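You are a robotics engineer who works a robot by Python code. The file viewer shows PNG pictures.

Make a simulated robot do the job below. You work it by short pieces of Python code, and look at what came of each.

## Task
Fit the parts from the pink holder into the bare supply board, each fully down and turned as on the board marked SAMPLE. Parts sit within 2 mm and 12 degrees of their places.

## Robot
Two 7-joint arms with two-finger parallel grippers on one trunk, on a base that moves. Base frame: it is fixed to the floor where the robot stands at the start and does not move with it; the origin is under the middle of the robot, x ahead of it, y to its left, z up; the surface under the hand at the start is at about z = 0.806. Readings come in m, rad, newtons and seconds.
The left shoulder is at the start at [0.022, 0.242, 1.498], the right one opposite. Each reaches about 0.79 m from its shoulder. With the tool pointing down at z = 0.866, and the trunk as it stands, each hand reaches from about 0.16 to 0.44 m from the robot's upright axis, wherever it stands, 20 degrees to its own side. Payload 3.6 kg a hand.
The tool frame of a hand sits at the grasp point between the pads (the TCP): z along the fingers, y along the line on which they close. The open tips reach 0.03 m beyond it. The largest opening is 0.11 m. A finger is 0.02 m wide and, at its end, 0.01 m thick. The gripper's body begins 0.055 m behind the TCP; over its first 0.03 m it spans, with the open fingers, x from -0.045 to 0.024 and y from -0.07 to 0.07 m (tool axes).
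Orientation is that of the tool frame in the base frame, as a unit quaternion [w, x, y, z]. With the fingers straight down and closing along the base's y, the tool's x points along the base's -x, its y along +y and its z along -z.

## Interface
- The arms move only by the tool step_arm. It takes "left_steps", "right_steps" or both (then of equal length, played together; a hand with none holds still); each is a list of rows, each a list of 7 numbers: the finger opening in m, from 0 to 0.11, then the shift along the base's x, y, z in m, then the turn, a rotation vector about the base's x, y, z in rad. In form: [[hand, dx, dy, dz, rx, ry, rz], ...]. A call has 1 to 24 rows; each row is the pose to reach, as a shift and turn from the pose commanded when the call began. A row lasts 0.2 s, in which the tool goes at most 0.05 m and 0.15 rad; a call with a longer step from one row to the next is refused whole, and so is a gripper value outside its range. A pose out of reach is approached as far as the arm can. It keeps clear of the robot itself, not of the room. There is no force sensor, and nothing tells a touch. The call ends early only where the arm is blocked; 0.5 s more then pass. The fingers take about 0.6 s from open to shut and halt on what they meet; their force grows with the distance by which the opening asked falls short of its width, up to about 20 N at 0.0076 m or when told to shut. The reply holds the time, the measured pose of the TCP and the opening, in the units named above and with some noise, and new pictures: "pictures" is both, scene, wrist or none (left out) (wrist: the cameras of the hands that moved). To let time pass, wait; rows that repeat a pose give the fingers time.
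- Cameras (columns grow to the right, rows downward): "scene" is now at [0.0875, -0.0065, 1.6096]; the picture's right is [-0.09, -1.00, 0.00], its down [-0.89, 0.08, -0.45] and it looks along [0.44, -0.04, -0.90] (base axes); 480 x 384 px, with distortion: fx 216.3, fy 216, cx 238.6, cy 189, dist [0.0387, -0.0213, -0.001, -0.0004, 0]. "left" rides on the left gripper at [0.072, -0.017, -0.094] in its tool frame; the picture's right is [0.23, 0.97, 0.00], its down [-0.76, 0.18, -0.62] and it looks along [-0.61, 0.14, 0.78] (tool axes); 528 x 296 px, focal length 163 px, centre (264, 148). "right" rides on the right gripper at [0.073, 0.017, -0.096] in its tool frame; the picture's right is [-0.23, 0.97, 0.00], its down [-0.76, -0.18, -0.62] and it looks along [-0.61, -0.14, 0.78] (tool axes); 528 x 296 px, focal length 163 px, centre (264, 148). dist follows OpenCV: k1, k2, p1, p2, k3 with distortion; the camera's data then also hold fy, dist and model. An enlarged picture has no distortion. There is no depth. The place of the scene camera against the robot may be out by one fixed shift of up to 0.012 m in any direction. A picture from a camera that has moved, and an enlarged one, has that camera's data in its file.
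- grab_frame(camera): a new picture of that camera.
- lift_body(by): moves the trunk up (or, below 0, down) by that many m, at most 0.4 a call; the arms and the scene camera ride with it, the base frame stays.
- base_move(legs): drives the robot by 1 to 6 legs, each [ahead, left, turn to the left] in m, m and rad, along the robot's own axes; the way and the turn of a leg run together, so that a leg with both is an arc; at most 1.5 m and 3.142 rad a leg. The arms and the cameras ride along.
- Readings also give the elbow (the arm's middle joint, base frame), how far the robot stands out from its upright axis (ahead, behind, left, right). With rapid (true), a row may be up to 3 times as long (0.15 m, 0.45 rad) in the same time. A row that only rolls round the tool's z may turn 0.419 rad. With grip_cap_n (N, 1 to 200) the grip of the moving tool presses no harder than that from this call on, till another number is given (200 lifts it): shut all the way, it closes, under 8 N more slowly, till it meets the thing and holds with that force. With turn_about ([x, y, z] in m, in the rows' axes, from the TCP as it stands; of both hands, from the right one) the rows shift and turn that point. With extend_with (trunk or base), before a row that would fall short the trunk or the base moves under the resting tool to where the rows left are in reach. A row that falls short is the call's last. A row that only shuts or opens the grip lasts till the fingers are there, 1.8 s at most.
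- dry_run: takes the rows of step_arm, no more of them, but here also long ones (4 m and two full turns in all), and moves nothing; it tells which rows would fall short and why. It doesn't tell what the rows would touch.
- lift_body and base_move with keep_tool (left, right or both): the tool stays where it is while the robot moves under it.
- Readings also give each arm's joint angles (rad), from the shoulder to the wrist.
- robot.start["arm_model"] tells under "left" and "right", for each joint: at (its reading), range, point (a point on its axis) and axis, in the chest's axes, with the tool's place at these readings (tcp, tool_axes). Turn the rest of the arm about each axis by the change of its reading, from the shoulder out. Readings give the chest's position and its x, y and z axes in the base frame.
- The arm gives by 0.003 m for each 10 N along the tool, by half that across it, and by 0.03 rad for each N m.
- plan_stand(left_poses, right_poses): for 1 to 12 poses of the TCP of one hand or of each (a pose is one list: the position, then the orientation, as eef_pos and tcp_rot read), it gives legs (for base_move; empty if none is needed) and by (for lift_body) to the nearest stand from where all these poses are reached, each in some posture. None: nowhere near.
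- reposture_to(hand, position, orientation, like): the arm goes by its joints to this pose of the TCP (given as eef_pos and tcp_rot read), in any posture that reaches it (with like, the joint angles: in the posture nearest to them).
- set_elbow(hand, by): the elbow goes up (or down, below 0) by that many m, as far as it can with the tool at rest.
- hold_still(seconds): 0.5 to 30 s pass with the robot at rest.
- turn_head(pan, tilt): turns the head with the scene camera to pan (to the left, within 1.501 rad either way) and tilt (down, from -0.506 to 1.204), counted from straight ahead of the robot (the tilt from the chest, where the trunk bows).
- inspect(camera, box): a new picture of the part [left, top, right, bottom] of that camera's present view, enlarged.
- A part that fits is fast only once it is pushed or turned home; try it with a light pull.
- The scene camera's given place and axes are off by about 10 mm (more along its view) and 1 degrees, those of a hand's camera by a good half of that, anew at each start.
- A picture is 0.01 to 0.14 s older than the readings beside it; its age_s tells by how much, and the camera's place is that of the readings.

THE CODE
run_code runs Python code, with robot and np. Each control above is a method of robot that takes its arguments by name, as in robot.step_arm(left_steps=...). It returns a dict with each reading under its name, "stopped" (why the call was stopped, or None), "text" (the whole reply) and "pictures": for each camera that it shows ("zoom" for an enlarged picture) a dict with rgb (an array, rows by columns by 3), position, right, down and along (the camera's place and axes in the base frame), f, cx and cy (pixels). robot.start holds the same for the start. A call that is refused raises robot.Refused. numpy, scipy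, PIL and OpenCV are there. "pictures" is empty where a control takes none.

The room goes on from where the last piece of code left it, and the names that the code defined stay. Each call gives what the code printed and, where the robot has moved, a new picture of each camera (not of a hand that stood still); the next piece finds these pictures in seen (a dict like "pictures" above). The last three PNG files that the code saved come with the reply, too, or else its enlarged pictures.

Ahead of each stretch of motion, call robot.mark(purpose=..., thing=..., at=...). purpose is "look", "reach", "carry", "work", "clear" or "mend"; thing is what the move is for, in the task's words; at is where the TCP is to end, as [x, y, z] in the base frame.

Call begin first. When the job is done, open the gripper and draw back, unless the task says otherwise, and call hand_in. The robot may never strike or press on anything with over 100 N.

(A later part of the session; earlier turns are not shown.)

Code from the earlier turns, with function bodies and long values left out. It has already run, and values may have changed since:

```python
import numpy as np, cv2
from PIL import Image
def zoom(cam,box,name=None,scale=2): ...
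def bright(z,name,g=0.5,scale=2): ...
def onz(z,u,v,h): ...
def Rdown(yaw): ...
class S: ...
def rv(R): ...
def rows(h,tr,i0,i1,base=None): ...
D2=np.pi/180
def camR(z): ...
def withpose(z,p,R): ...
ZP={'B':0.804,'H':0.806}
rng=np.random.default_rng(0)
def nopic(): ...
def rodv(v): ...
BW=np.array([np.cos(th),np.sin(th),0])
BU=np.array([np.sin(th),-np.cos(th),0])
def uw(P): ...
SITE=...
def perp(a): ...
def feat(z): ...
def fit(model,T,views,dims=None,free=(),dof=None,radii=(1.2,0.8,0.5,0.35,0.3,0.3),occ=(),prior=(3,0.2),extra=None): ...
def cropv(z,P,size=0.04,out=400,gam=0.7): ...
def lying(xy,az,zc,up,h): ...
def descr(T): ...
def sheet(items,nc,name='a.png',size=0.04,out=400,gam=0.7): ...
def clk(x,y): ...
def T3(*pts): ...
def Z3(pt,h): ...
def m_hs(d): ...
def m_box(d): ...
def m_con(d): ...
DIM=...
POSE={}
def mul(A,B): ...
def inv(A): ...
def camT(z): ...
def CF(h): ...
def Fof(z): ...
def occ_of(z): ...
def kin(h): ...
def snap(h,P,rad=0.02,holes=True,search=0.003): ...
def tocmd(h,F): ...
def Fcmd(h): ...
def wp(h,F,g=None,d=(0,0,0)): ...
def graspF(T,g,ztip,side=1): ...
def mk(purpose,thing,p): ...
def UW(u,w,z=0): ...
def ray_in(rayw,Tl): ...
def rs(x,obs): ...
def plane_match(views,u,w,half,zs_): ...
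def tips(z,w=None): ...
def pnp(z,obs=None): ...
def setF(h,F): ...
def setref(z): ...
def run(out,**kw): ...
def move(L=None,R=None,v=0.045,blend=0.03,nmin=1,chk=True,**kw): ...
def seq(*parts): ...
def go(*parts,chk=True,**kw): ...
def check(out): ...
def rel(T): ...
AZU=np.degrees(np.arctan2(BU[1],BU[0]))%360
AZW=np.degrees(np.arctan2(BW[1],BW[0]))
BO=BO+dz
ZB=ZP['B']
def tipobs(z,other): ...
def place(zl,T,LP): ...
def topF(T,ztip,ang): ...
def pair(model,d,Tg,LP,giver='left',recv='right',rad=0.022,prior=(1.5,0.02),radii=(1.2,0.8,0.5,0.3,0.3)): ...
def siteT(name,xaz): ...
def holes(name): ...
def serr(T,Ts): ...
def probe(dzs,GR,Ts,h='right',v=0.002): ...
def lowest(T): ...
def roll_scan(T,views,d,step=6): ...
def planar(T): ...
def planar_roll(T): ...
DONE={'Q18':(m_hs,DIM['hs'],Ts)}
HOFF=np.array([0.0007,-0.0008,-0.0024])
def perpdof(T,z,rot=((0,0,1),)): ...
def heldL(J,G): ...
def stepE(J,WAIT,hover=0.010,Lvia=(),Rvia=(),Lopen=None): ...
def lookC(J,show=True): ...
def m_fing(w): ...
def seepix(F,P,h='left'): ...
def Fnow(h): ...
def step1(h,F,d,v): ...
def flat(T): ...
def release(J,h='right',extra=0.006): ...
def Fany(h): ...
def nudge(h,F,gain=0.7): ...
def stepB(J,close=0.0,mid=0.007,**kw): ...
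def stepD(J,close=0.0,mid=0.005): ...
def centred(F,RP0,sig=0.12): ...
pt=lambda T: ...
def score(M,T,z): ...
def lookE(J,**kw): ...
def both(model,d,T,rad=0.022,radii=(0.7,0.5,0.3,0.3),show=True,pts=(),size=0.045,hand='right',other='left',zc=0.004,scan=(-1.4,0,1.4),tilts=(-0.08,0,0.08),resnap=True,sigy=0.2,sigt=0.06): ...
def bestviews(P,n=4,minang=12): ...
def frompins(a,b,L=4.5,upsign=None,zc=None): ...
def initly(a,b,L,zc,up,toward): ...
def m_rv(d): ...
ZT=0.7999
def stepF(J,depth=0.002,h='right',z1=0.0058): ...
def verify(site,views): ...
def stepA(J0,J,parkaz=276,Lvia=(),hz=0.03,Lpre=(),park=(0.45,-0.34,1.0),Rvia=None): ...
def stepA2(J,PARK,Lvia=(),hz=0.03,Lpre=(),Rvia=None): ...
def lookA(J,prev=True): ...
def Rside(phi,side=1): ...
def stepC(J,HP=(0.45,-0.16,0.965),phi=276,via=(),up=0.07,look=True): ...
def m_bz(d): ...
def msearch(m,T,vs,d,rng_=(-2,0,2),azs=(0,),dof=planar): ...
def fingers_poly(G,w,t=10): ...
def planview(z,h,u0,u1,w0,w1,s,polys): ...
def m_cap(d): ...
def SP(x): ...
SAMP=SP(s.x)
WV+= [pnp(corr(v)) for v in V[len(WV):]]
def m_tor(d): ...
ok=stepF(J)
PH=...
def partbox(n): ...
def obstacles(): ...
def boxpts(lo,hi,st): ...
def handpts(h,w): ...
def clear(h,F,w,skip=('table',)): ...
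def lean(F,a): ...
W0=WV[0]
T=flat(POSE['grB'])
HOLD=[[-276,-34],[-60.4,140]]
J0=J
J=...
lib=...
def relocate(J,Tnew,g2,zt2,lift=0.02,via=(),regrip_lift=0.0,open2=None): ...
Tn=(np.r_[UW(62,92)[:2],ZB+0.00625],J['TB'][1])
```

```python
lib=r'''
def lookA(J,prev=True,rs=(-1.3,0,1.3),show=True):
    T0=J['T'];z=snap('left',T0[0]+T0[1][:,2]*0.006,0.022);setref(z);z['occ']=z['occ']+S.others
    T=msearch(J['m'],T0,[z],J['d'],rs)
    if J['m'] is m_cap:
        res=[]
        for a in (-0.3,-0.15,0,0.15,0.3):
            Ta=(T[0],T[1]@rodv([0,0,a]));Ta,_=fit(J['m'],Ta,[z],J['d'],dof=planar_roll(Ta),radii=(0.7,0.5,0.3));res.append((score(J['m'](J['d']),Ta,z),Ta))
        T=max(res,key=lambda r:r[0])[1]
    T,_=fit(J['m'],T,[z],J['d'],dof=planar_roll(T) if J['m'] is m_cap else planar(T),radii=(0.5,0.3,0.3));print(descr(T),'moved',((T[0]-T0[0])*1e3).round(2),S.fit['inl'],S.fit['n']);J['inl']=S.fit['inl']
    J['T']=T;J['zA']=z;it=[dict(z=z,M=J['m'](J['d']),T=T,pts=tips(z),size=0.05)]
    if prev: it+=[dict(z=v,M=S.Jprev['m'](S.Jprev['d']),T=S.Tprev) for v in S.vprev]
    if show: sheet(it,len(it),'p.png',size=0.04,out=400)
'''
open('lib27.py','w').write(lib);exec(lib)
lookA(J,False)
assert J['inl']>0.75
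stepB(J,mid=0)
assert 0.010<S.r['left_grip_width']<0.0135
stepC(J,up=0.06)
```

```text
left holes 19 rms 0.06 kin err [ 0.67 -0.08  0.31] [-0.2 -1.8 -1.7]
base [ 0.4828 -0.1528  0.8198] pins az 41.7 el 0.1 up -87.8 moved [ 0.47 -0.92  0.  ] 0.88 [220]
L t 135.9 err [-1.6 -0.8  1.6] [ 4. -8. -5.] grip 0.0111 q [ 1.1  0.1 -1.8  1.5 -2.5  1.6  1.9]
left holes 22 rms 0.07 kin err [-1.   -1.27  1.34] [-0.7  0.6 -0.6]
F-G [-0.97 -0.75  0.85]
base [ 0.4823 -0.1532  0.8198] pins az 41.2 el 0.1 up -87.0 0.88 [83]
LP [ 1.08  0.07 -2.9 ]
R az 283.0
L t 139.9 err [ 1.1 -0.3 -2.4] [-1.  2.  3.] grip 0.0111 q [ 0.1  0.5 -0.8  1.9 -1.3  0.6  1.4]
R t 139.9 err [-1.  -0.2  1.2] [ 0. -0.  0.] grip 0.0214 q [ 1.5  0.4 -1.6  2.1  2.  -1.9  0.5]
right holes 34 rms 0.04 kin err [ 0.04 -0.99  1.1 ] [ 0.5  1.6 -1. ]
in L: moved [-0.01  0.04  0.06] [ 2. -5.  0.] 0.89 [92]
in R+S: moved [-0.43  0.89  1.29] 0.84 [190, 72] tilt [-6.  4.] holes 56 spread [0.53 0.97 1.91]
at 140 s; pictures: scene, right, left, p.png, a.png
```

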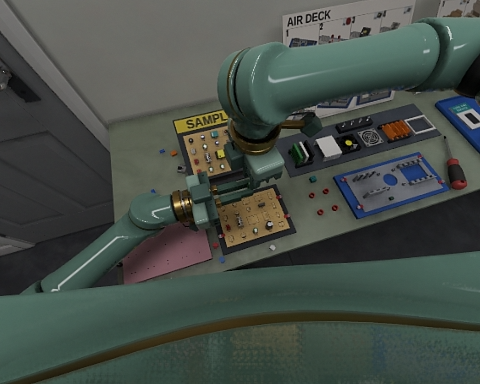

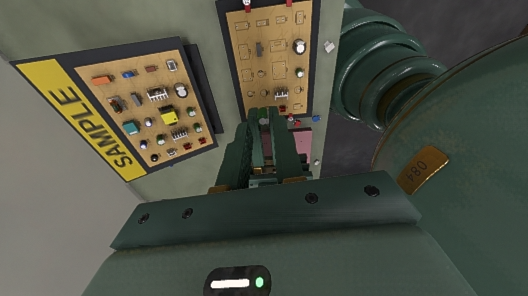

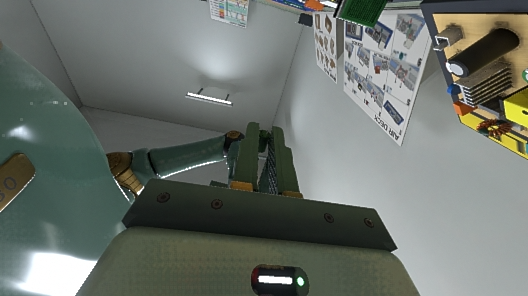

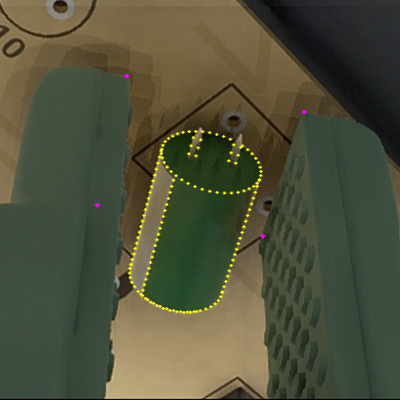

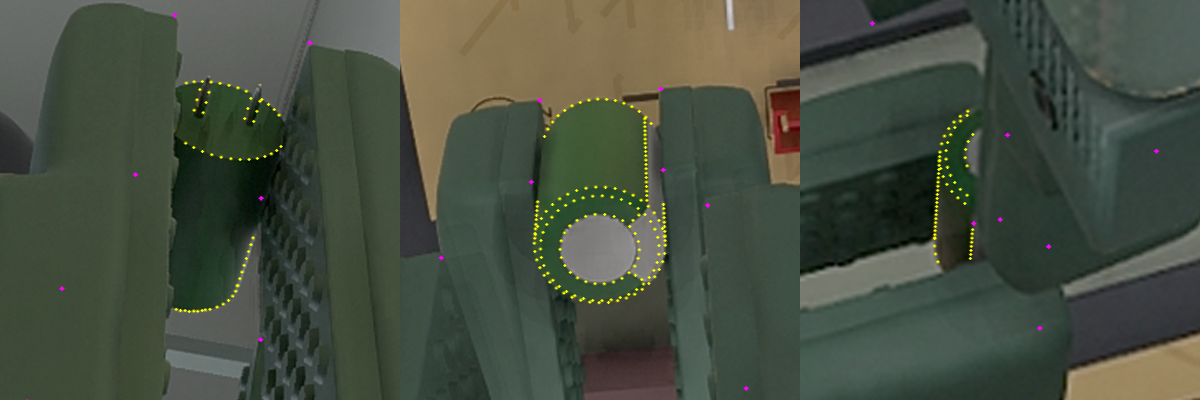

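```python
J['Rang']=90;J['Rz']=12.3
WAIT=(np.array([0.44,0.04,0.86]),Rdown(170*D2));print(seepix(WAIT,UW(*SITE['C14'],10)))
stepD(J,mid=0)
assert 0.010<S.r['right_grip_width']<0.0135
lib=r'''
def stepE(J,WAIT,hover=0.010,Lvia=(),Rvia=(),Lopen=None,high=0.05,**kw):
    Ts=J['Ts']=siteT(J['site'],J['xaz']);GR=mul(Ts,inv(S.RP));FL=Fcmd('left');back=-FL[1][:,2]
    print('R final az',np.degrees(np.arctan2(GR[1][1,0],GR[1][0,0]))%360,clear('right',GR,S.r['right_grip_width']+0.005,('table','board')))
    mk('carry',J['name']+' to '+J['site'],tocmd('right',GR)[0])
    go(('grip',{'left':S.r['left_grip_width']+0.012},1),dict(L=[wp('left',FL,None,back*0.04)]),
       dict(L=[wp('left',FL,None,back*0.12)]+list(Lvia)+[wp('left',WAIT,Lopen)],R=list(Rvia)+[wp('right',GR,None,(0,0,high)),wp('right',GR,None,(0,0,0.028))]),dict(R=[wp('right',GR,None,(0,0,hover))],v=0.015))
    return lookE(J,**kw)
'''
open('lib28.py','w').write(lib);exec(lib)
T=stepE(J,WAIT,Lopen=0.018,tilts=(0,),sigt=0.008)
```

```text
(array([73., 51.]), 0.241)
R t 142.1 err [1.1 0.8 0.6] [-4.  7.  7.] grip 0.0111 q [ 1.4  0.4 -1.6  2.1  1.9 -1.9  0.6]
right holes 36 rms 0.06 kin err [ 0.47 -0.14  0.17] [-1.3  2.1  0.2]
F-G [0.17 0.06 0.39]
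RP [-0.09 -0.06 12.61] 0.77 [121]
R final az 276.7351720497487 {'fingers': [(2.8, 'Q18'), (16.7, 'C15')], 'body': [(73.3, 'Q18')], 'camera': [(97.1, 'C20')]}
left hand would fall short: row 14, 15, 16, 17, 18, 19, 20, 21, 22, 23 (row 14: joint 5, 7 at its end (1 is at the shoulder); short by 0.005 m and 0.122 rad; another posture of the arm reaches the last pose; with extend_with the robot looks for a place from which the rows are in reach)
Traceback (most recent call last):
  File "code89", line 15, in <module>
    T=stepE(J,WAIT,Lopen=0.018,tilts=(0,),sigt=0.008)
RuntimeError: dry run
at 142 s; pictures: scene, right, left, 2082_zoom.png, 2083_zoom.png, 2084_zoom.png
```

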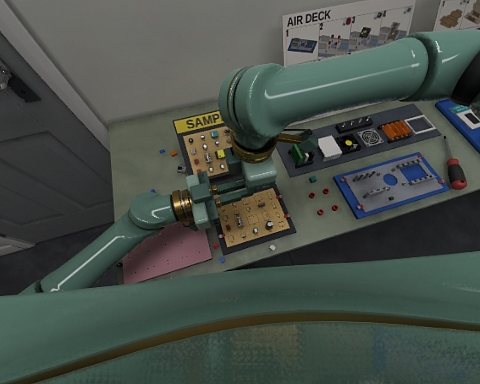

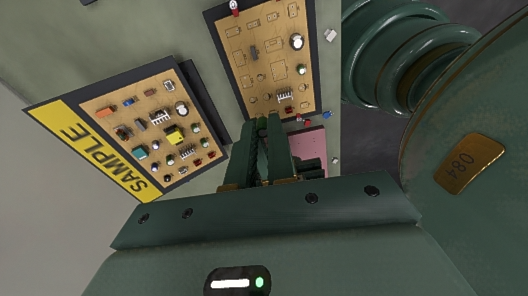

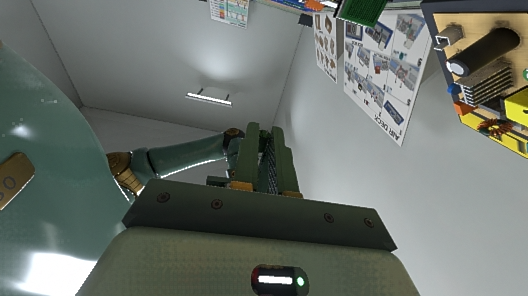

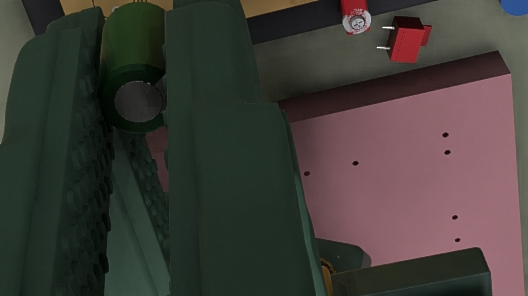

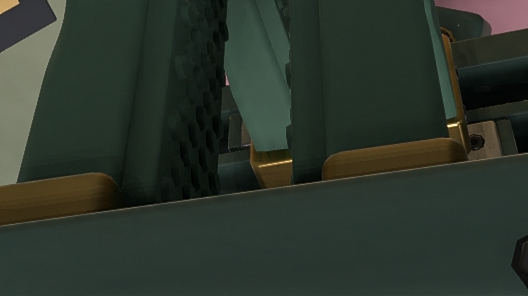

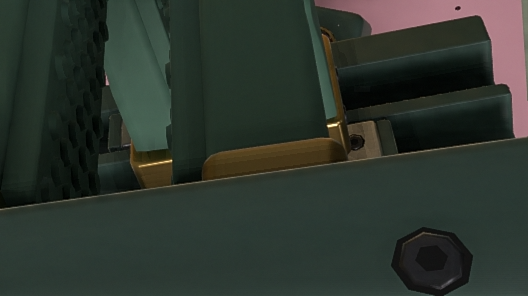

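```python
lib=r'''
def planE(J,WAIT,hover,Lvia,Rvia,Lopen,high):
    Ts=J['Ts']=siteT(J['site'],J['xaz']);GR=mul(Ts,inv(S.RP));FL=Fcmd('left');back=-FL[1][:,2]
    return seq(('grip',{'left':S.r['left_grip_width']+0.012},1),dict(L=[wp('left',FL,None,back*0.04)]),
       dict(L=(list(Lvia) or [wp('left',FL,None,back*0.12)])+[wp('left',WAIT,Lopen)],R=list(Rvia)+[wp('right',GR,None,(0,0,high)),wp('right',GR,None,(0,0,0.028))]),dict(R=[wp('right',GR,None,(0,0,hover))],v=0.015))
def okplan(out):
    n=len(next(iter(out.values()))[0]);idx=np.unique(np.linspace(0,n-1,min(n,24)).round().astype(int))
    d=robot.dry_run(**{h+'_steps':[rows(h,tr,i,i+1)[0] for i in idx] for h,tr in out.items()})['text']
    return 'every row' in d,d
def stepE(J,WAIT,hover=0.010,Rvia=(),Lopen=None,high=0.05,**kw):
    FL=Fcmd('left');back=-FL[1][:,2];out=None
    for yaw,pit in [(0,0),(15,0),(25,0),(25,-15),(35,0),(35,-20),(-15,0),(45,-20)]:
        R=rodv([0,0,yaw*D2])@rodv(np.cross(back,[0,0,1])*pit*D2)@FL[1]
        o=planE(J,WAIT,hover,[wp('left',(FL[0]+back*0.12,R))],Rvia,Lopen,high);k,d=okplan(o)
        if k: out=o;break
    if out is None: print(d);raise RuntimeError('dry run')
    GR=mul(J['Ts'],inv(S.RP));print('via',yaw,pit,'R final az',np.degrees(np.arctan2(GR[1][1,0],GR[1][0,0]))%360,clear('right',GR,S.r['right_grip_width']+0.005,('table','board'))['fingers'])
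    mk('carry',J['name']+' to '+J['site'],tocmd('right',GR)[0]);run(out)
    return lookE(J,**kw)
'''
open('lib29.py','w').write(lib);exec(lib)
T=stepE(J,WAIT,Lopen=0.018,tilts=(0,),sigt=0.008)
```

```text
via 15 0 R final az 276.7351720497487 [(2.8, 'Q18'), (16.7, 'C15')]
L t 147.4 err [ 1.   1.  -0.3] [-5. -2.  5.] grip 0.0185 q [ 0.9  0.8 -1.5  2.2  1.5 -1.8  1.9]
R t 147.4 err [-2.2 -0.5 -2. ] [ 2. -6. -9.] grip 0.0111 q [ 1.1  0.3 -1.8  2.   1.5 -1.8  0.6]
right holes 24 rms 0.04 kin err [-0.12 -2.29  0.06] [-1.7  0.7  0.3]
left holes 35 rms 0.07 kin err [ 0.71 -3.04  0.95] [-2.  -0.2 -2.1]
fit 0.5 0.73 [149, 196] moved [-0.16 -0.2   0.3 ] [1. 4. 4.] best [(198, -0.4, -2), (132, -1.3, -5), (123, 0.9, 1)]
site err mm [ 0.89 -0.21  9.75] rot mrad [-2.  1. -3.] RP [ 0.09  0.12 12.31]
at 147 s; pictures: scene, right, left, a.png
```

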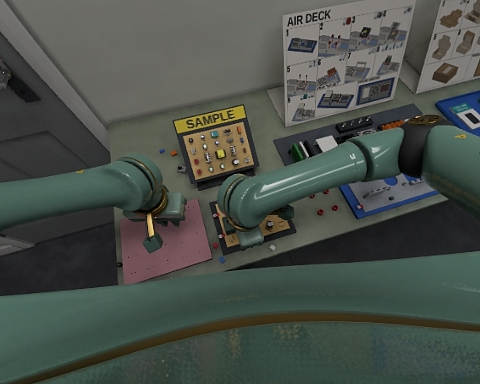

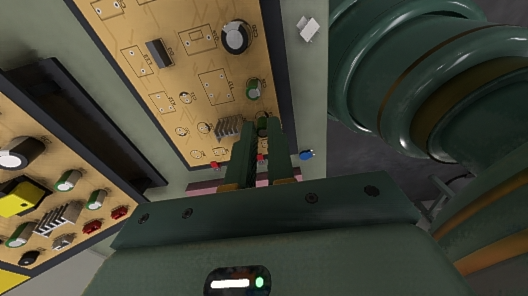

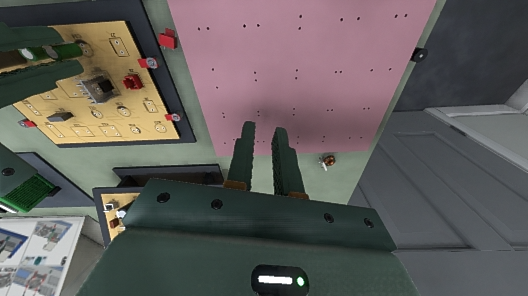

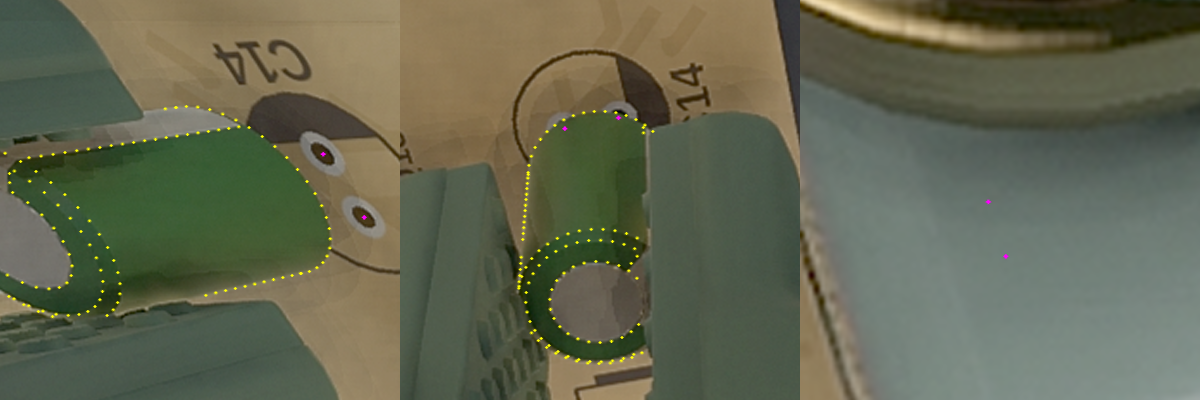

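```python
ok=stepF(J);assert ok
s=open('lib23.py').read();s=s[s.index('def stepA(J0'):s.index('def stepA2')].replace("release(J0)","release(J0,extra=J0.get('extra',0.006))");exec(s);open('lib30.py','w').write(s)
J['extra']=0.0045;J0=J
J=dict(name='blue capacitor',m=m_cap,d=DIM['bl'],T=flat(POSE['blueA']),g=8.0,zt=ZT+0.0015,top=16,Rang=0,Lopen=0.018,Ropen=0.019,Rz=9.6,site='C11',xaz=AZU,size=0.036)
print(clear('left',graspF(J['T'],J['g'],J['zt']),0.018))
stepA(J0,J,parkaz=330,hz=0.025)
```

```text
site err mm [-0.27  0.14  6.33] rot mrad [-2.  1.  6.]
    site err mm [-0.42  0.15  2.21] rot mrad [-1. -3. -0.]
    site err mm [-0.27 -0.07  0.02] rot mrad [-1.  0.  0.]
lag [0.46 0.04 2.02]
{'fingers': [(38.1, 'holder'), (85.6, 'panel')], 'body': [(49.9, 'panel')], 'camera': [(96.4, 'holder')]}
R t 151.2 err [-1.5  0.3 -3. ] [-0.  0. -0.] grip 0.0153 q [ 1.1  0.3 -1.8  2.   1.5 -1.8  0.6]
right holes 29 rms 0.07 kin err [ 0.91 -0.68 -0.14] [-1.1  1.2 -0.5]
left holes 34 rms 0.07 kin err [ 0.78 -3.08  1.03] [-2.  -0.5 -2.1]
C14 site err mm [-0.21 -0.06  0.03] rot mrad [-2. -2. -5.] 0.82 [168, 214]
R t 155.5 err [ 1.2  1.4 -0.2] [ 1. -1. -2.] grip 0.0182 q [ 1.4  1.  -1.5  2.3  2.  -1.9 -0.8]
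L t 155.5 err [-0.9  0.4 -0.2] [ 2.  6. -4.] grip 0.0185 q [ 0.9  0.8 -1.3  1.8  1.5 -1.6  1.9]
left holes 13 rms 0.06 kin err [ 0.92 -2.26  0.28] [-1.5  0.4 -0.6]
base [0.5576 0.0994 0.8049] pins az -157.9 el -0.0 up 108.0 moved [ 0.02 -0.01  0.  ] 0.96 [182]
at 155 s; pictures: scene, right, left, p.png
```

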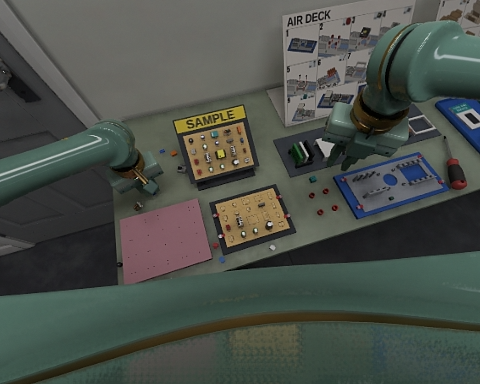

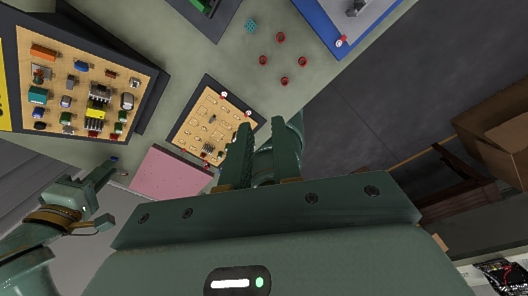

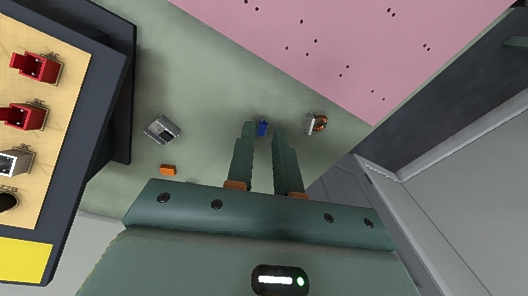

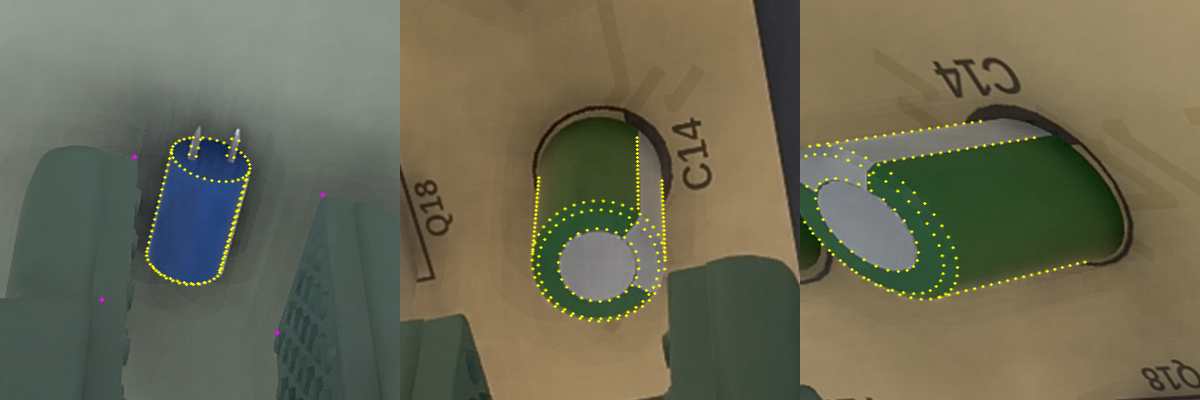

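```python
def extra_view(zref,P,rad=0.025):
    z=snap(zref['cam'],np.array(P,float),rad,False);z=withpose(z,*camT(zref));z['occ']=zref.get('occ',[]);return z
zs=snap('scene',np.array([0.67,0.04,0.805]),0.07);zs['occ']=[]
XV={'hsA':[extra_view(J['zA'],[0.633,0.015,0.807]),zs],'orange':[extra_view(J['zA'],[0.697,0.036,0.804]),zs],'tor':[extra_view(J['zA'],POSE['tor'][0]+POSE['tor'][1][:,2]*0.01)],'blueB':[zs]}
stepB(J,mid=0.011)
assert 0.008<S.r['left_grip_width']<0.011
stepC(J,up=0.08)
zr=J['zC'][1]
sheet([dict(z=XV['hsA'][0],cen=np.array([0.633,0.015,0.807])),dict(z=XV['orange'][0],cen=np.array([0.697,0.036,0.804])),dict(z=zs,cen=np.array([0.675,0.04,0.805]),size=0.13),dict(z=XV['tor'][0],cen=POSE['tor'][0]+POSE['tor'][1][:,2]*0.01)],4,'b.png',0.05,380)
```

```text
mid [-0.62 -0.14 10.34]
L t 157.7 err [-0.9 -1.   0.1] [ 2.  2. -3.] grip 0.0086 q [ 0.9  0.8 -1.4  1.7  1.4 -1.6  1.9]
left holes 13 rms 0.07 kin err [ 1.16 -2.39  1.12] [ 0.3 -0.  -0.5]
F-G [-0.54  0.14 -0.38]
base [0.5572 0.0997 0.8049] pins az -157.9 el -0.0 up 107.5 0.91 [60]
LP [-1.73  0.12 -3.9 ]
R az 348.5529699151419
L t 162.5 err [ 2.   1.7 -0.2] [ 4.  3. -3.] grip 0.0086 q [ 0.4  0.7 -1.2  1.9 -0.5  0.3  0.9]
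R t 162.5 err [ 0.  -0.  -0.6] [-0. -0. -0.] grip 0.0182 q [ 1.4  0.4 -1.6  2.1  2.  -2.  -0.7]
right holes 45 rms 0.07 kin err [ 0.23 -0.78  0.98] [-0.4  1.2  0.2]
in L: moved [0.   0.02 0.03] [ 3. -2.  0.] 0.98 [73]
in R+S: moved [ 0.34  0.65 -0.62] 0.76 [94, 168] tilt [  5. -12.] holes 55 spread [0.49 0.66 0.46]
at 163 s; pictures: scene, right, left, a.png, b.png
```

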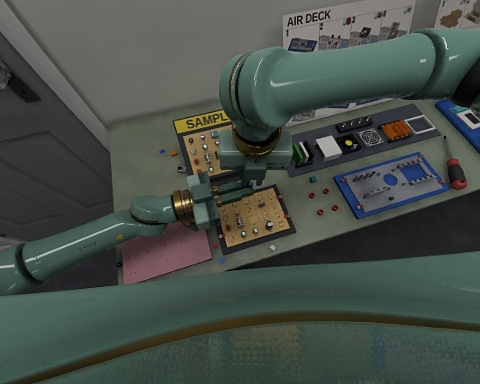

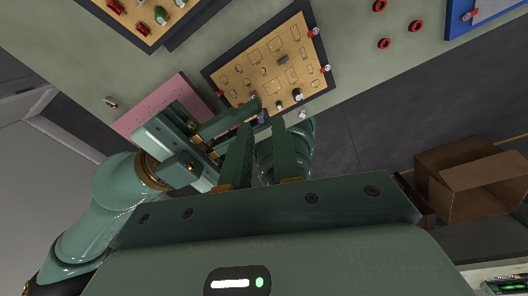

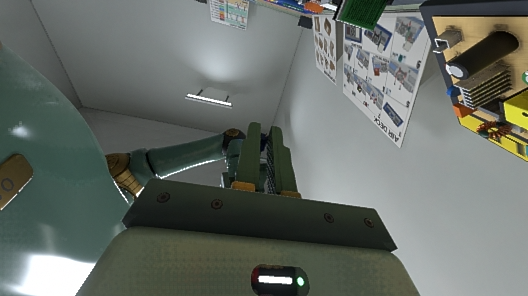

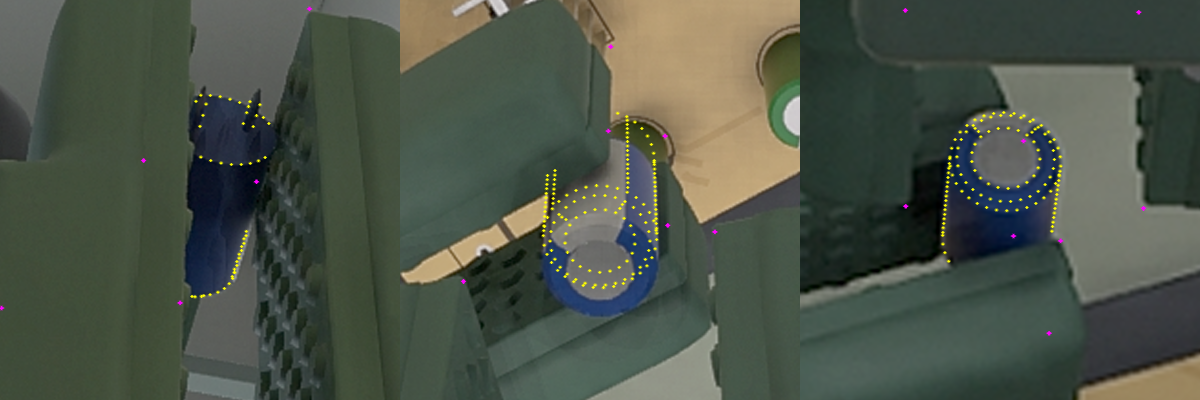

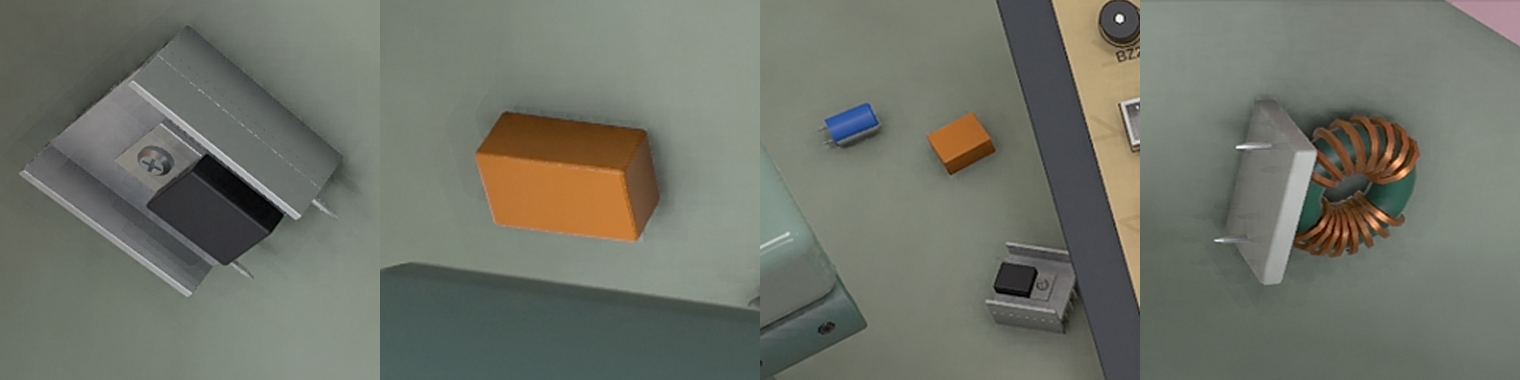

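```python
HOFF=HOFF+np.array([-0.0003,0.0007,0.0019])
lib=r'''
def lookC(J,show=True):
    LP=J['LP'];Tp=mul(Fcmd('left'),LP)
    zl=snap('left',Tp[0]+[0,0,0.006],0.02,False);zr=snap('right',Tp[0]+[0,0,0.006],0.022);zs=snap('scene',Tp[0]+[0,0,0.006],0.022)
    zl=withpose(zl,zl['position']+HOFF*(1 if J.get('side',1)==1 else 0),camR(zl));zl['occ']=[occ_of(zl)];T0=mul(Fof(zl),LP)
    T,_=fit(J['m'],T0,[zl],J['d'],dof=perpdof(T0,zl,np.eye(3)),radii=(0.7,0.5,0.3,0.3),prior=(0.5,0.01));print('in L: moved',((T[0]-T0[0])*1e3).round(2),(rv(T[1]@T0[1].T)*1e3).round(0),S.fit['inl'],S.fit['n'])
    LP=J['LP']=mul(inv(Fof(zl)),T);best=[];M=J['m'](J['d'])
    def setocc(Ta): zr['occ']=zs['occ']=[occ_of(zr),(m_fing(S.r['left_grip_width']+0.001),mul(Ta,inv(LP)))]
    d=T[0]-zr['position'];d/=np.linalg.norm(d);e1,e2=perp(d);c=[]
    for a in np.arange(-3.6,3.7,1.2):
        for b in np.arange(-3.6,3.7,1.2):
            Ta=(T[0]+(a*e1+b*e2)*1e-3,T[1]);setocc(Ta)
            try: Ta,_=fit(J['m'],Ta,[zr],J['d'],dof=perpdof(Ta,zr,()),radii=(0.9,0.5),prior=(2,0.01))
            except ValueError: continue
            setocc(Ta);c.append((score(M,Ta,zr),Ta))
    T1=max(c,key=lambda x:x[0])[1]
    for s in (-2.4,-1.2,0,1.2,2.4):
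        Ta=(T1[0]+d*s*1e-3,T1[1]);setocc(Ta)
        Ta,_=fit(J['m'],Ta,[zr,zs],J['d'],radii=(0.8,0.5,0.3,0.3),prior=(1,0.005));f=S.fit;setocc(Ta);best.append((score(M,Ta,zr)+score(M,Ta,zs)-0.7*((Ta[0]-T[0])@d*1e3)**2,f,Ta))
    best.sort(key=lambda b:-b[0]);b=best[0];T2=b[2];print('in R+S: moved',((T2[0]-T[0])*1e3).round(2),b[1]['inl'],b[1]['n'],'tilt',(T2[1][:2,2]*1e3).round(0),'holes',zs['nh'],[(round(x[0]),round((x[2][0]-T[0])@d*1e3,1)) for x in best])
    zl=place(zl,(T2[0],T[1]),LP);zl['occ']=zr['occ']=zs['occ']=[occ_of(zr),occ_of(zl)];setref(zl);setref(zr);J['TC']=T2;J['zC']=(zl,zr,zs)
    if show:
        it=[dict(z=z,M=M,T=T2,pts=tips(zl)+tips(zr),cen=T2[0]+[0,0,J['top']*0.0005]) for z in (zl,zr,zs)]
        sheet(it,3,size=J.get('size',0.045),out=400)
'''
open('lib31.py','w').write(lib);exec(lib)
lookC(J)
```

```text
right holes 45 rms 0.07 kin err [ 0.22 -0.78  0.98] [-0.5  1.2  0.2]
in L: moved [0.01 0.01 0.  ] [ 2. -1.  1.] 0.98 [73]
in R+S: moved [-0.58  0.45  0.11] 0.78 [162, 171] tilt [  5. -11.] holes 55 [(230, 0.2), (230, 0.2), (189, -1.1), (181, 1.5), (174, -1.8)]
at 163 s; pictures: a.png
```

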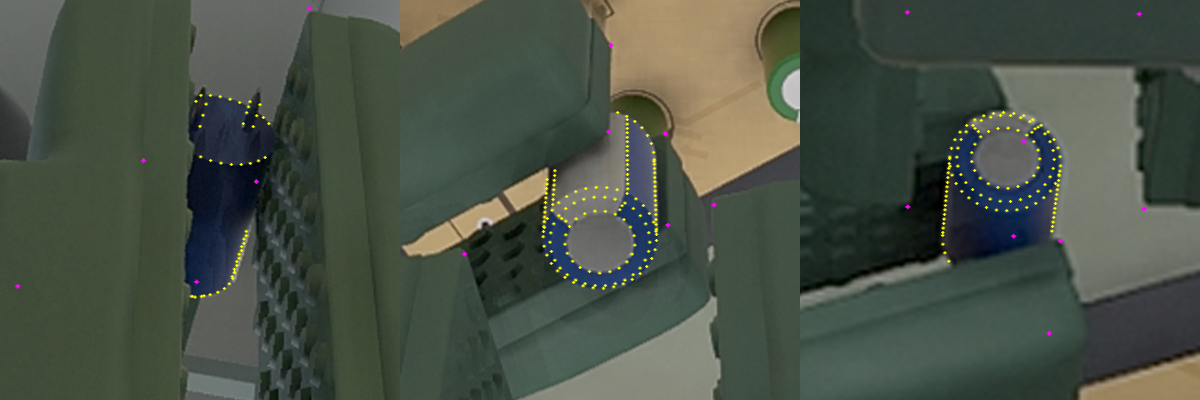

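```python
WAIT=(np.array([0.48,0.02,0.86]),Rdown(160*D2));print(seepix(WAIT,UW(*SITE['C11'],10)))
J['Rz']=9.3
stepD(J,mid=0.006)
assert 0.008<S.r['right_grip_width']<0.011
T=stepE(J,WAIT,Lopen=0.018,tilts=(0,),sigt=0.012)
```

```text
(array([102., 114.]), 0.264)
  mid [ 0.25 -0.38  6.18]
R t 164.6 err [-1.4  0.7  2. ] [ 4.  1. -7.] grip 0.0088 q [ 1.4  0.4 -1.6  2.1  1.9 -1.9 -0.7]
right holes 45 rms 0.07 kin err [-1.18  0.59  0.59] [ 0.  -0.9 -2.3]
F-G [ 0.3   0.03 -0.17]
RP [-0.05 -0.03  9.24] 0.78 [111]
via 0 0 R final az 275.8589125802233 [(18.7, 'fixture'), (19.1, 'D3')]
L t 169.6 err [-1.4 -1.7  0.1] [ -4. -11.  -6.] grip 0.0179 q [ 1.4  0.7 -2.   2.1  1.5 -1.4  1.7]
R t 169.6 err [ 1.4  0.3 -1.3] [1. 8. 4.] grip 0.0088 q [ 1.1  0.3 -1.7  1.8  1.5 -1.7  0.3]
right holes 20 rms 0.03 kin err [-0.69 -1.88  1.19] [-1.1  1.9 -0.4]
left holes 53 rms 0.08 kin err [ 0.9  -1.99 -0.46] [-0.1 -1.  -1.6]
fit 0.45 0.78 [150, 105] moved [-0.13  0.02  0.18] [ 9. -0. 41.] best [(161, -0.2, -9), (120, -1.0, -15), (111, 0.8, -4)]
site err mm [-0.65 -0.06  9.78] rot mrad [-5.  9. 46.] RP [-0.09  0.1   9.06]
at 170 s; pictures: scene, right, left, a.png
```

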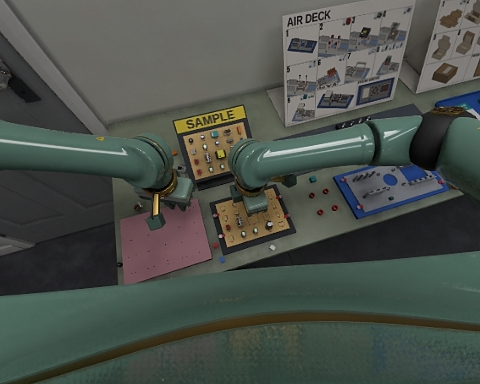

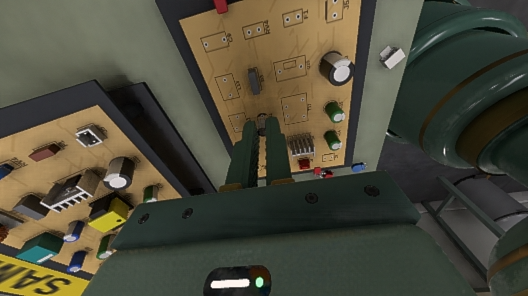

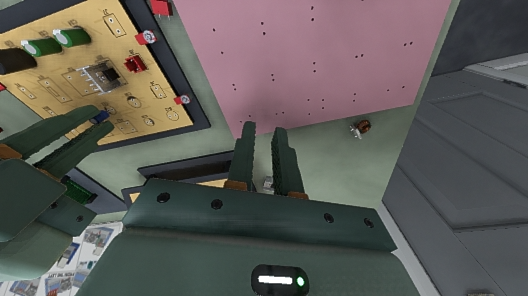

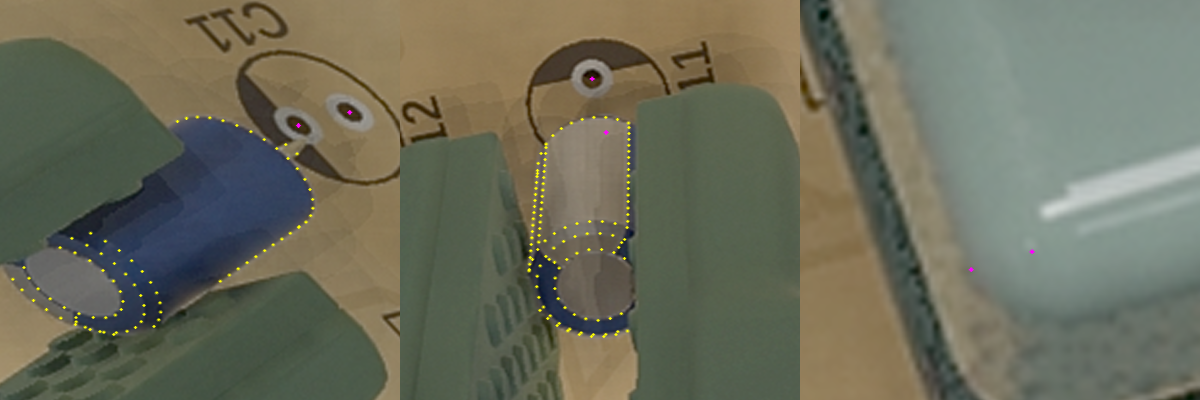

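```python
ok=stepF(J);assert ok
J0=J
sheet([dict(z=XV['hsA'][0],cen=np.array([0.633,0.015,0.807])),dict(z=XV['orange'][0],cen=np.array([0.697,0.036,0.804])),dict(z=XV['blueB'][0],cen=np.array([0.675,0.04,0.805]),size=0.13),dict(z=XV['tor'][0],cen=POSE['tor'][0]+POSE['tor'][1][:,2]*0.01)],4,'x.png',0.05,380)
p1=Z3((338,216),ZT+0.007);p2=Z3((254,278),ZT+0.007);T=initly(p1,p2,4.5,ZT+0.007,90,Z3((110,110),ZT+0.007))
T=msearch(m_hs,T,XV['hsA'],DIM['hs'],(-1.2,0,1.2));T,_=fit(m_hs,T,XV['hsA'],DIM['hs'],dof=planar(T),radii=(0.5,0.3));print('hsA',descr(T),S.fit['inl']);POSE['hsA']=T
c=[Z3(p,ZT+0.008) for p in [(477,153),(624,168),(639,241),(492,225)]];print(np.round(c,4),[round(np.linalg.norm(c[i]-c[i-1])*1e3,1) for i in range(4)])
cen=np.mean(c,0);d=c[1]-c[0];print(np.degrees(np.arctan2(d[1],d[0])));d=c[2]-c[1];az=np.degrees(np.arctan2(d[1],d[0]));print(az)
DIM['or']=dict(W=18,D=8,H=14,P=15,L=4.5)
a=Z3((820,131),ZT+0.005);b=Z3((823,143),ZT+0.005);T=initly(a,b,4.5,ZT+0.005,-75,Z3((860,120),ZT+0.005));T=msearch(m_cap,T,XV['blueB'],DIM['bl'],(-1.2,0,1.2),(-8,0,8));T=roll_scan(T,XV['blueB'],DIM['bl']);print('blueB',descr(T));POSE['blueB']=T
sheet([dict(z=v,M=m_hs(DIM['hs']),T=POSE['hsA']) for v in XV['hsA']]+[dict(z=XV['blueB'][0],M=m_cap(DIM['bl']),T=T),dict(z=XV['blueB'][0],cen=cen,size=0.04)],4,size=0.05,out=350)
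Image.new('RGB',(8,8)).save('x.png')
```

```text
site err mm [0.11 0.62 6.24] rot mrad [ 1. -2.  1.]
    site err mm [-0.16  0.48  1.54] rot mrad [ 0. -2.  2.]
    site err mm [ 0.05 -0.29  0.02] rot mrad [ 1. -2.  2.]
lag [-0.12  0.02  2.02]
hsA base [0.6334 0.0249 0.8069] pins az 69.2 el -0.0 up 90.0 0.88
[[0.6914 0.025  0.8079]
 [0.6836 0.0408 0.8079]
 [0.6966 0.0465 0.8079]
 [0.7044 0.0299 0.8079]] [13.9, 17.7, 14.2, 18.4]
116.16659904753811
23.353965868916358
blueB base [0.7066 0.0792 0.8049] pins az 109.2 el -0.0 up -126.0
at 172 s; pictures: scene, right, a.png, x.png
```

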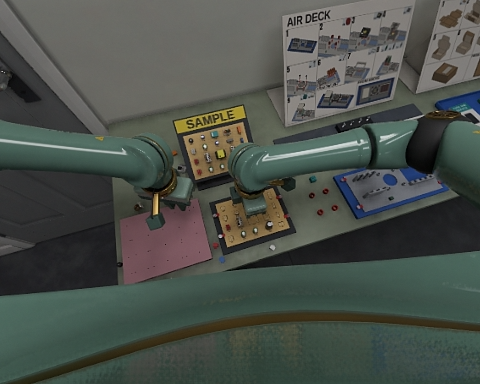

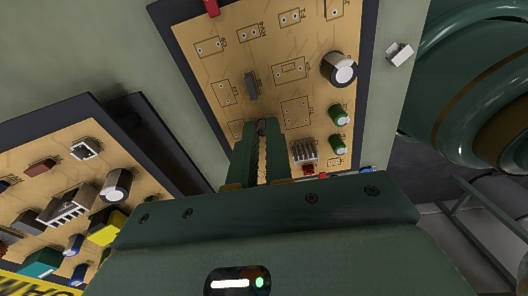

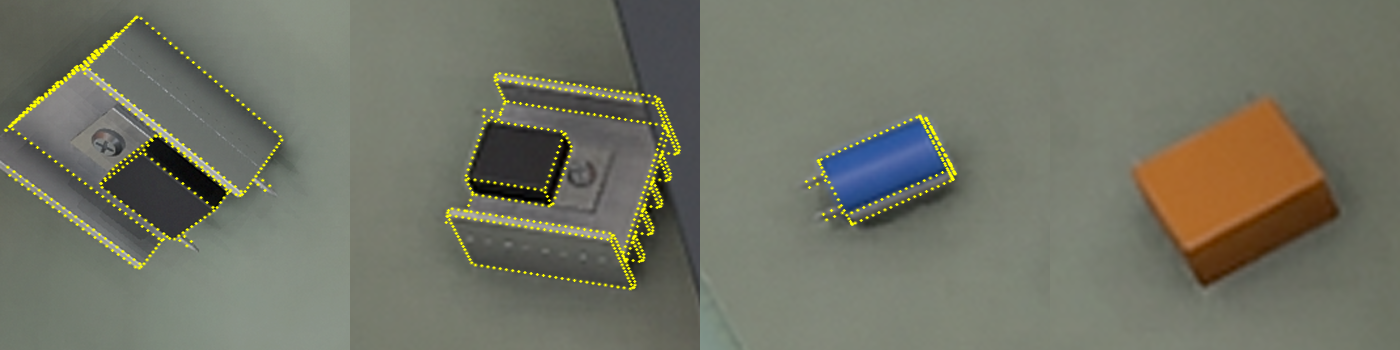

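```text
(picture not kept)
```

```python
T=lying(cen[:2],23.5,ZT+0.004,90,14);T,d=fit(m_box,T,XV['orange'],DIM['or'],free=['W','D','H'],radii=(1,0.7,0.5,0.3));print(descr(T),d,S.fit['inl']);POSE['orange']=flat(T);DIM['or']=d
def leanG(T,a,corner_z,xc,xaz=None):
    "leaned grasp: the finger's lowest corner at height corner_z, xc mm along the tool's x heading from the point T"
    G=lean((np.zeros(3),Rdown(xaz*D2)),a);h=np.array([np.cos(xaz*D2),np.sin(xaz*D2),0]);c=np.r_[T[:2],corner_z]+h*xc*1e-3
    return c-G[1]@np.array([0.0097*np.sign(a),0,0]),G[1]
print('blueB',clear('left',graspF(POSE['blueB'],8,ZT+0.0015),0.018))
for a in (0,15,20,25,30,35):
    print('hsA',a,clear('left',leanG(POSE['hsA'][0],a if a else 1e-3,ZT+0.001,7,69.2),0.032))
To=POSE['orange'];co=To[0]+To[1][:,2]*0.007
for a in (20,25,30,35,40):
    print('orange',a,clear('left',leanG(co,a,ZT+0.001,1.5,113.5),0.028))
nopic()
```

```text
base [0.7004 0.0382 0.8041] pins az 23.7 el 0.4 up 89.8 {'W': 17.58126584833499, 'D': 7.34944557235119, 'H': 13.546338093907682, 'P': 15, 'L': 4.5} 0.96
blueB {'fingers': [(65.3, 'panel'), (76.8, 'standbase')], 'body': [(17.3, 'panel')], 'camera': [(112.3, 'table')]}
hsA 0 {'fingers': [(5.9, 'panel'), (20.2, 'standbase')], 'body': [(-4.0, 'panel')], 'camera': [(95.7, 'panel')]}
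hsA 15 {'fingers': [(20.8, 'standbase'), (25.3, 'panel')], 'body': [(-4.0, 'panel')], 'camera': [(85.2, 'table')]}
hsA 20 {'fingers': [(21.3, 'standbase'), (32.3, 'panel')], 'body': [(-4.0, 'panel')], 'camera': [(74.9, 'table')]}
hsA 25 {'fingers': [(22.1, 'standbase'), (39.0, 'panel')], 'body': [(-1.0, 'panel')], 'camera': [(63.2, 'table')]}
hsA 30 {'fingers': [(23.1, 'standbase'), (45.3, 'panel')], 'body': [(6.1, 'panel')], 'camera': [(51.0, 'table')]}
hsA 35 {'fingers': [(24.2, 'standbase'), (51.0, 'panel')], 'body': [(14.1, 'panel')], 'camera': [(38.1, 'table')]}
orange 20 {'fingers': [(23.8, 'standbase'), (36.3, 'panel')], 'body': [(-0.1, 'panel')], 'camera': [(74.8, 'table')]}
orange 25 {'fingers': [(24.6, 'standbase'), (42.1, 'panel')], 'body': [(7.4, 'panel')], 'camera': [(62.9, 'table')]}
orange 30 {'fingers': [(25.6, 'standbase'), (47.3, 'panel')], 'body': [(15.5, 'panel')], 'camera': [(50.8, 'table')]}
orange 35 {'fingers': [(26.8, 'standbase'), (52.0, 'panel')], 'body': [(23.4, 'panel')], 'camera': [(38.1, 'table')]}
orange 40 {'fingers': [(28.1, 'standbase'), (56.2, 'panel')], 'body': [(30.9, 'panel')], 'camera': [(24.9, 'table')]}
at 172 s; pictures: a.png
```

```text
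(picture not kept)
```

```python
J=dict(name='second blue capacitor',m=m_cap,d=DIM['bl'],T=flat(POSE['blueB']),g=8.0,zt=ZT+0.0015,top=16,Raz=350,Lopen=0.018,Ropen=0.019,Rz=9.4,site='C10',xaz=AZU-180,size=0.036)
stepA(J0,J,parkaz=340,hz=0.02,Lpre=[wp('left',(np.array([0.56,0.10,0.88]),Rdown(135*D2)))])
bright(zoom('left',[150,60,528,272]),'b.png',0.55,3)
```

```text
R t 173.9 err [-0.3 -0.8 -2.8] [ 0. -0. -8.] grip 0.0149 q [ 1.1  0.3 -1.7  1.9  1.5 -1.7  0.4]
right holes 22 rms 0.03 kin err [ 0.45 -1.6   0.99] [-0.7  1.9 -0.4]
C11 site err mm [-0.11 -0.22 -0.04] rot mrad [10.  9. -2.] 0.76 [134, 61]
L t 178.1 err [-0.2 -0.8 -0.6] [ 6.  2. -2.] grip 0.0179 q [ 1.3  0.4 -1.8  1.   1.8 -1.3 -0.2]
R t 178.1 err [ 0.4  2.3 -0.3] [ 4. -3.  2.] grip 0.0189 q [ 1.4  1.  -1.5  2.3  2.  -1.9 -1. ]
left holes 12 rms 0.05 kin err [-0.04 -1.66  1.78] [-1.1  0.3  1.4]
base [0.7069 0.0793 0.8049] pins az 107.1 el -0.0 up -127.1 moved [0.36 0.09 0.  ] 0.92 [183]
at 178 s; pictures: scene, right, left, p.png, b.png
```

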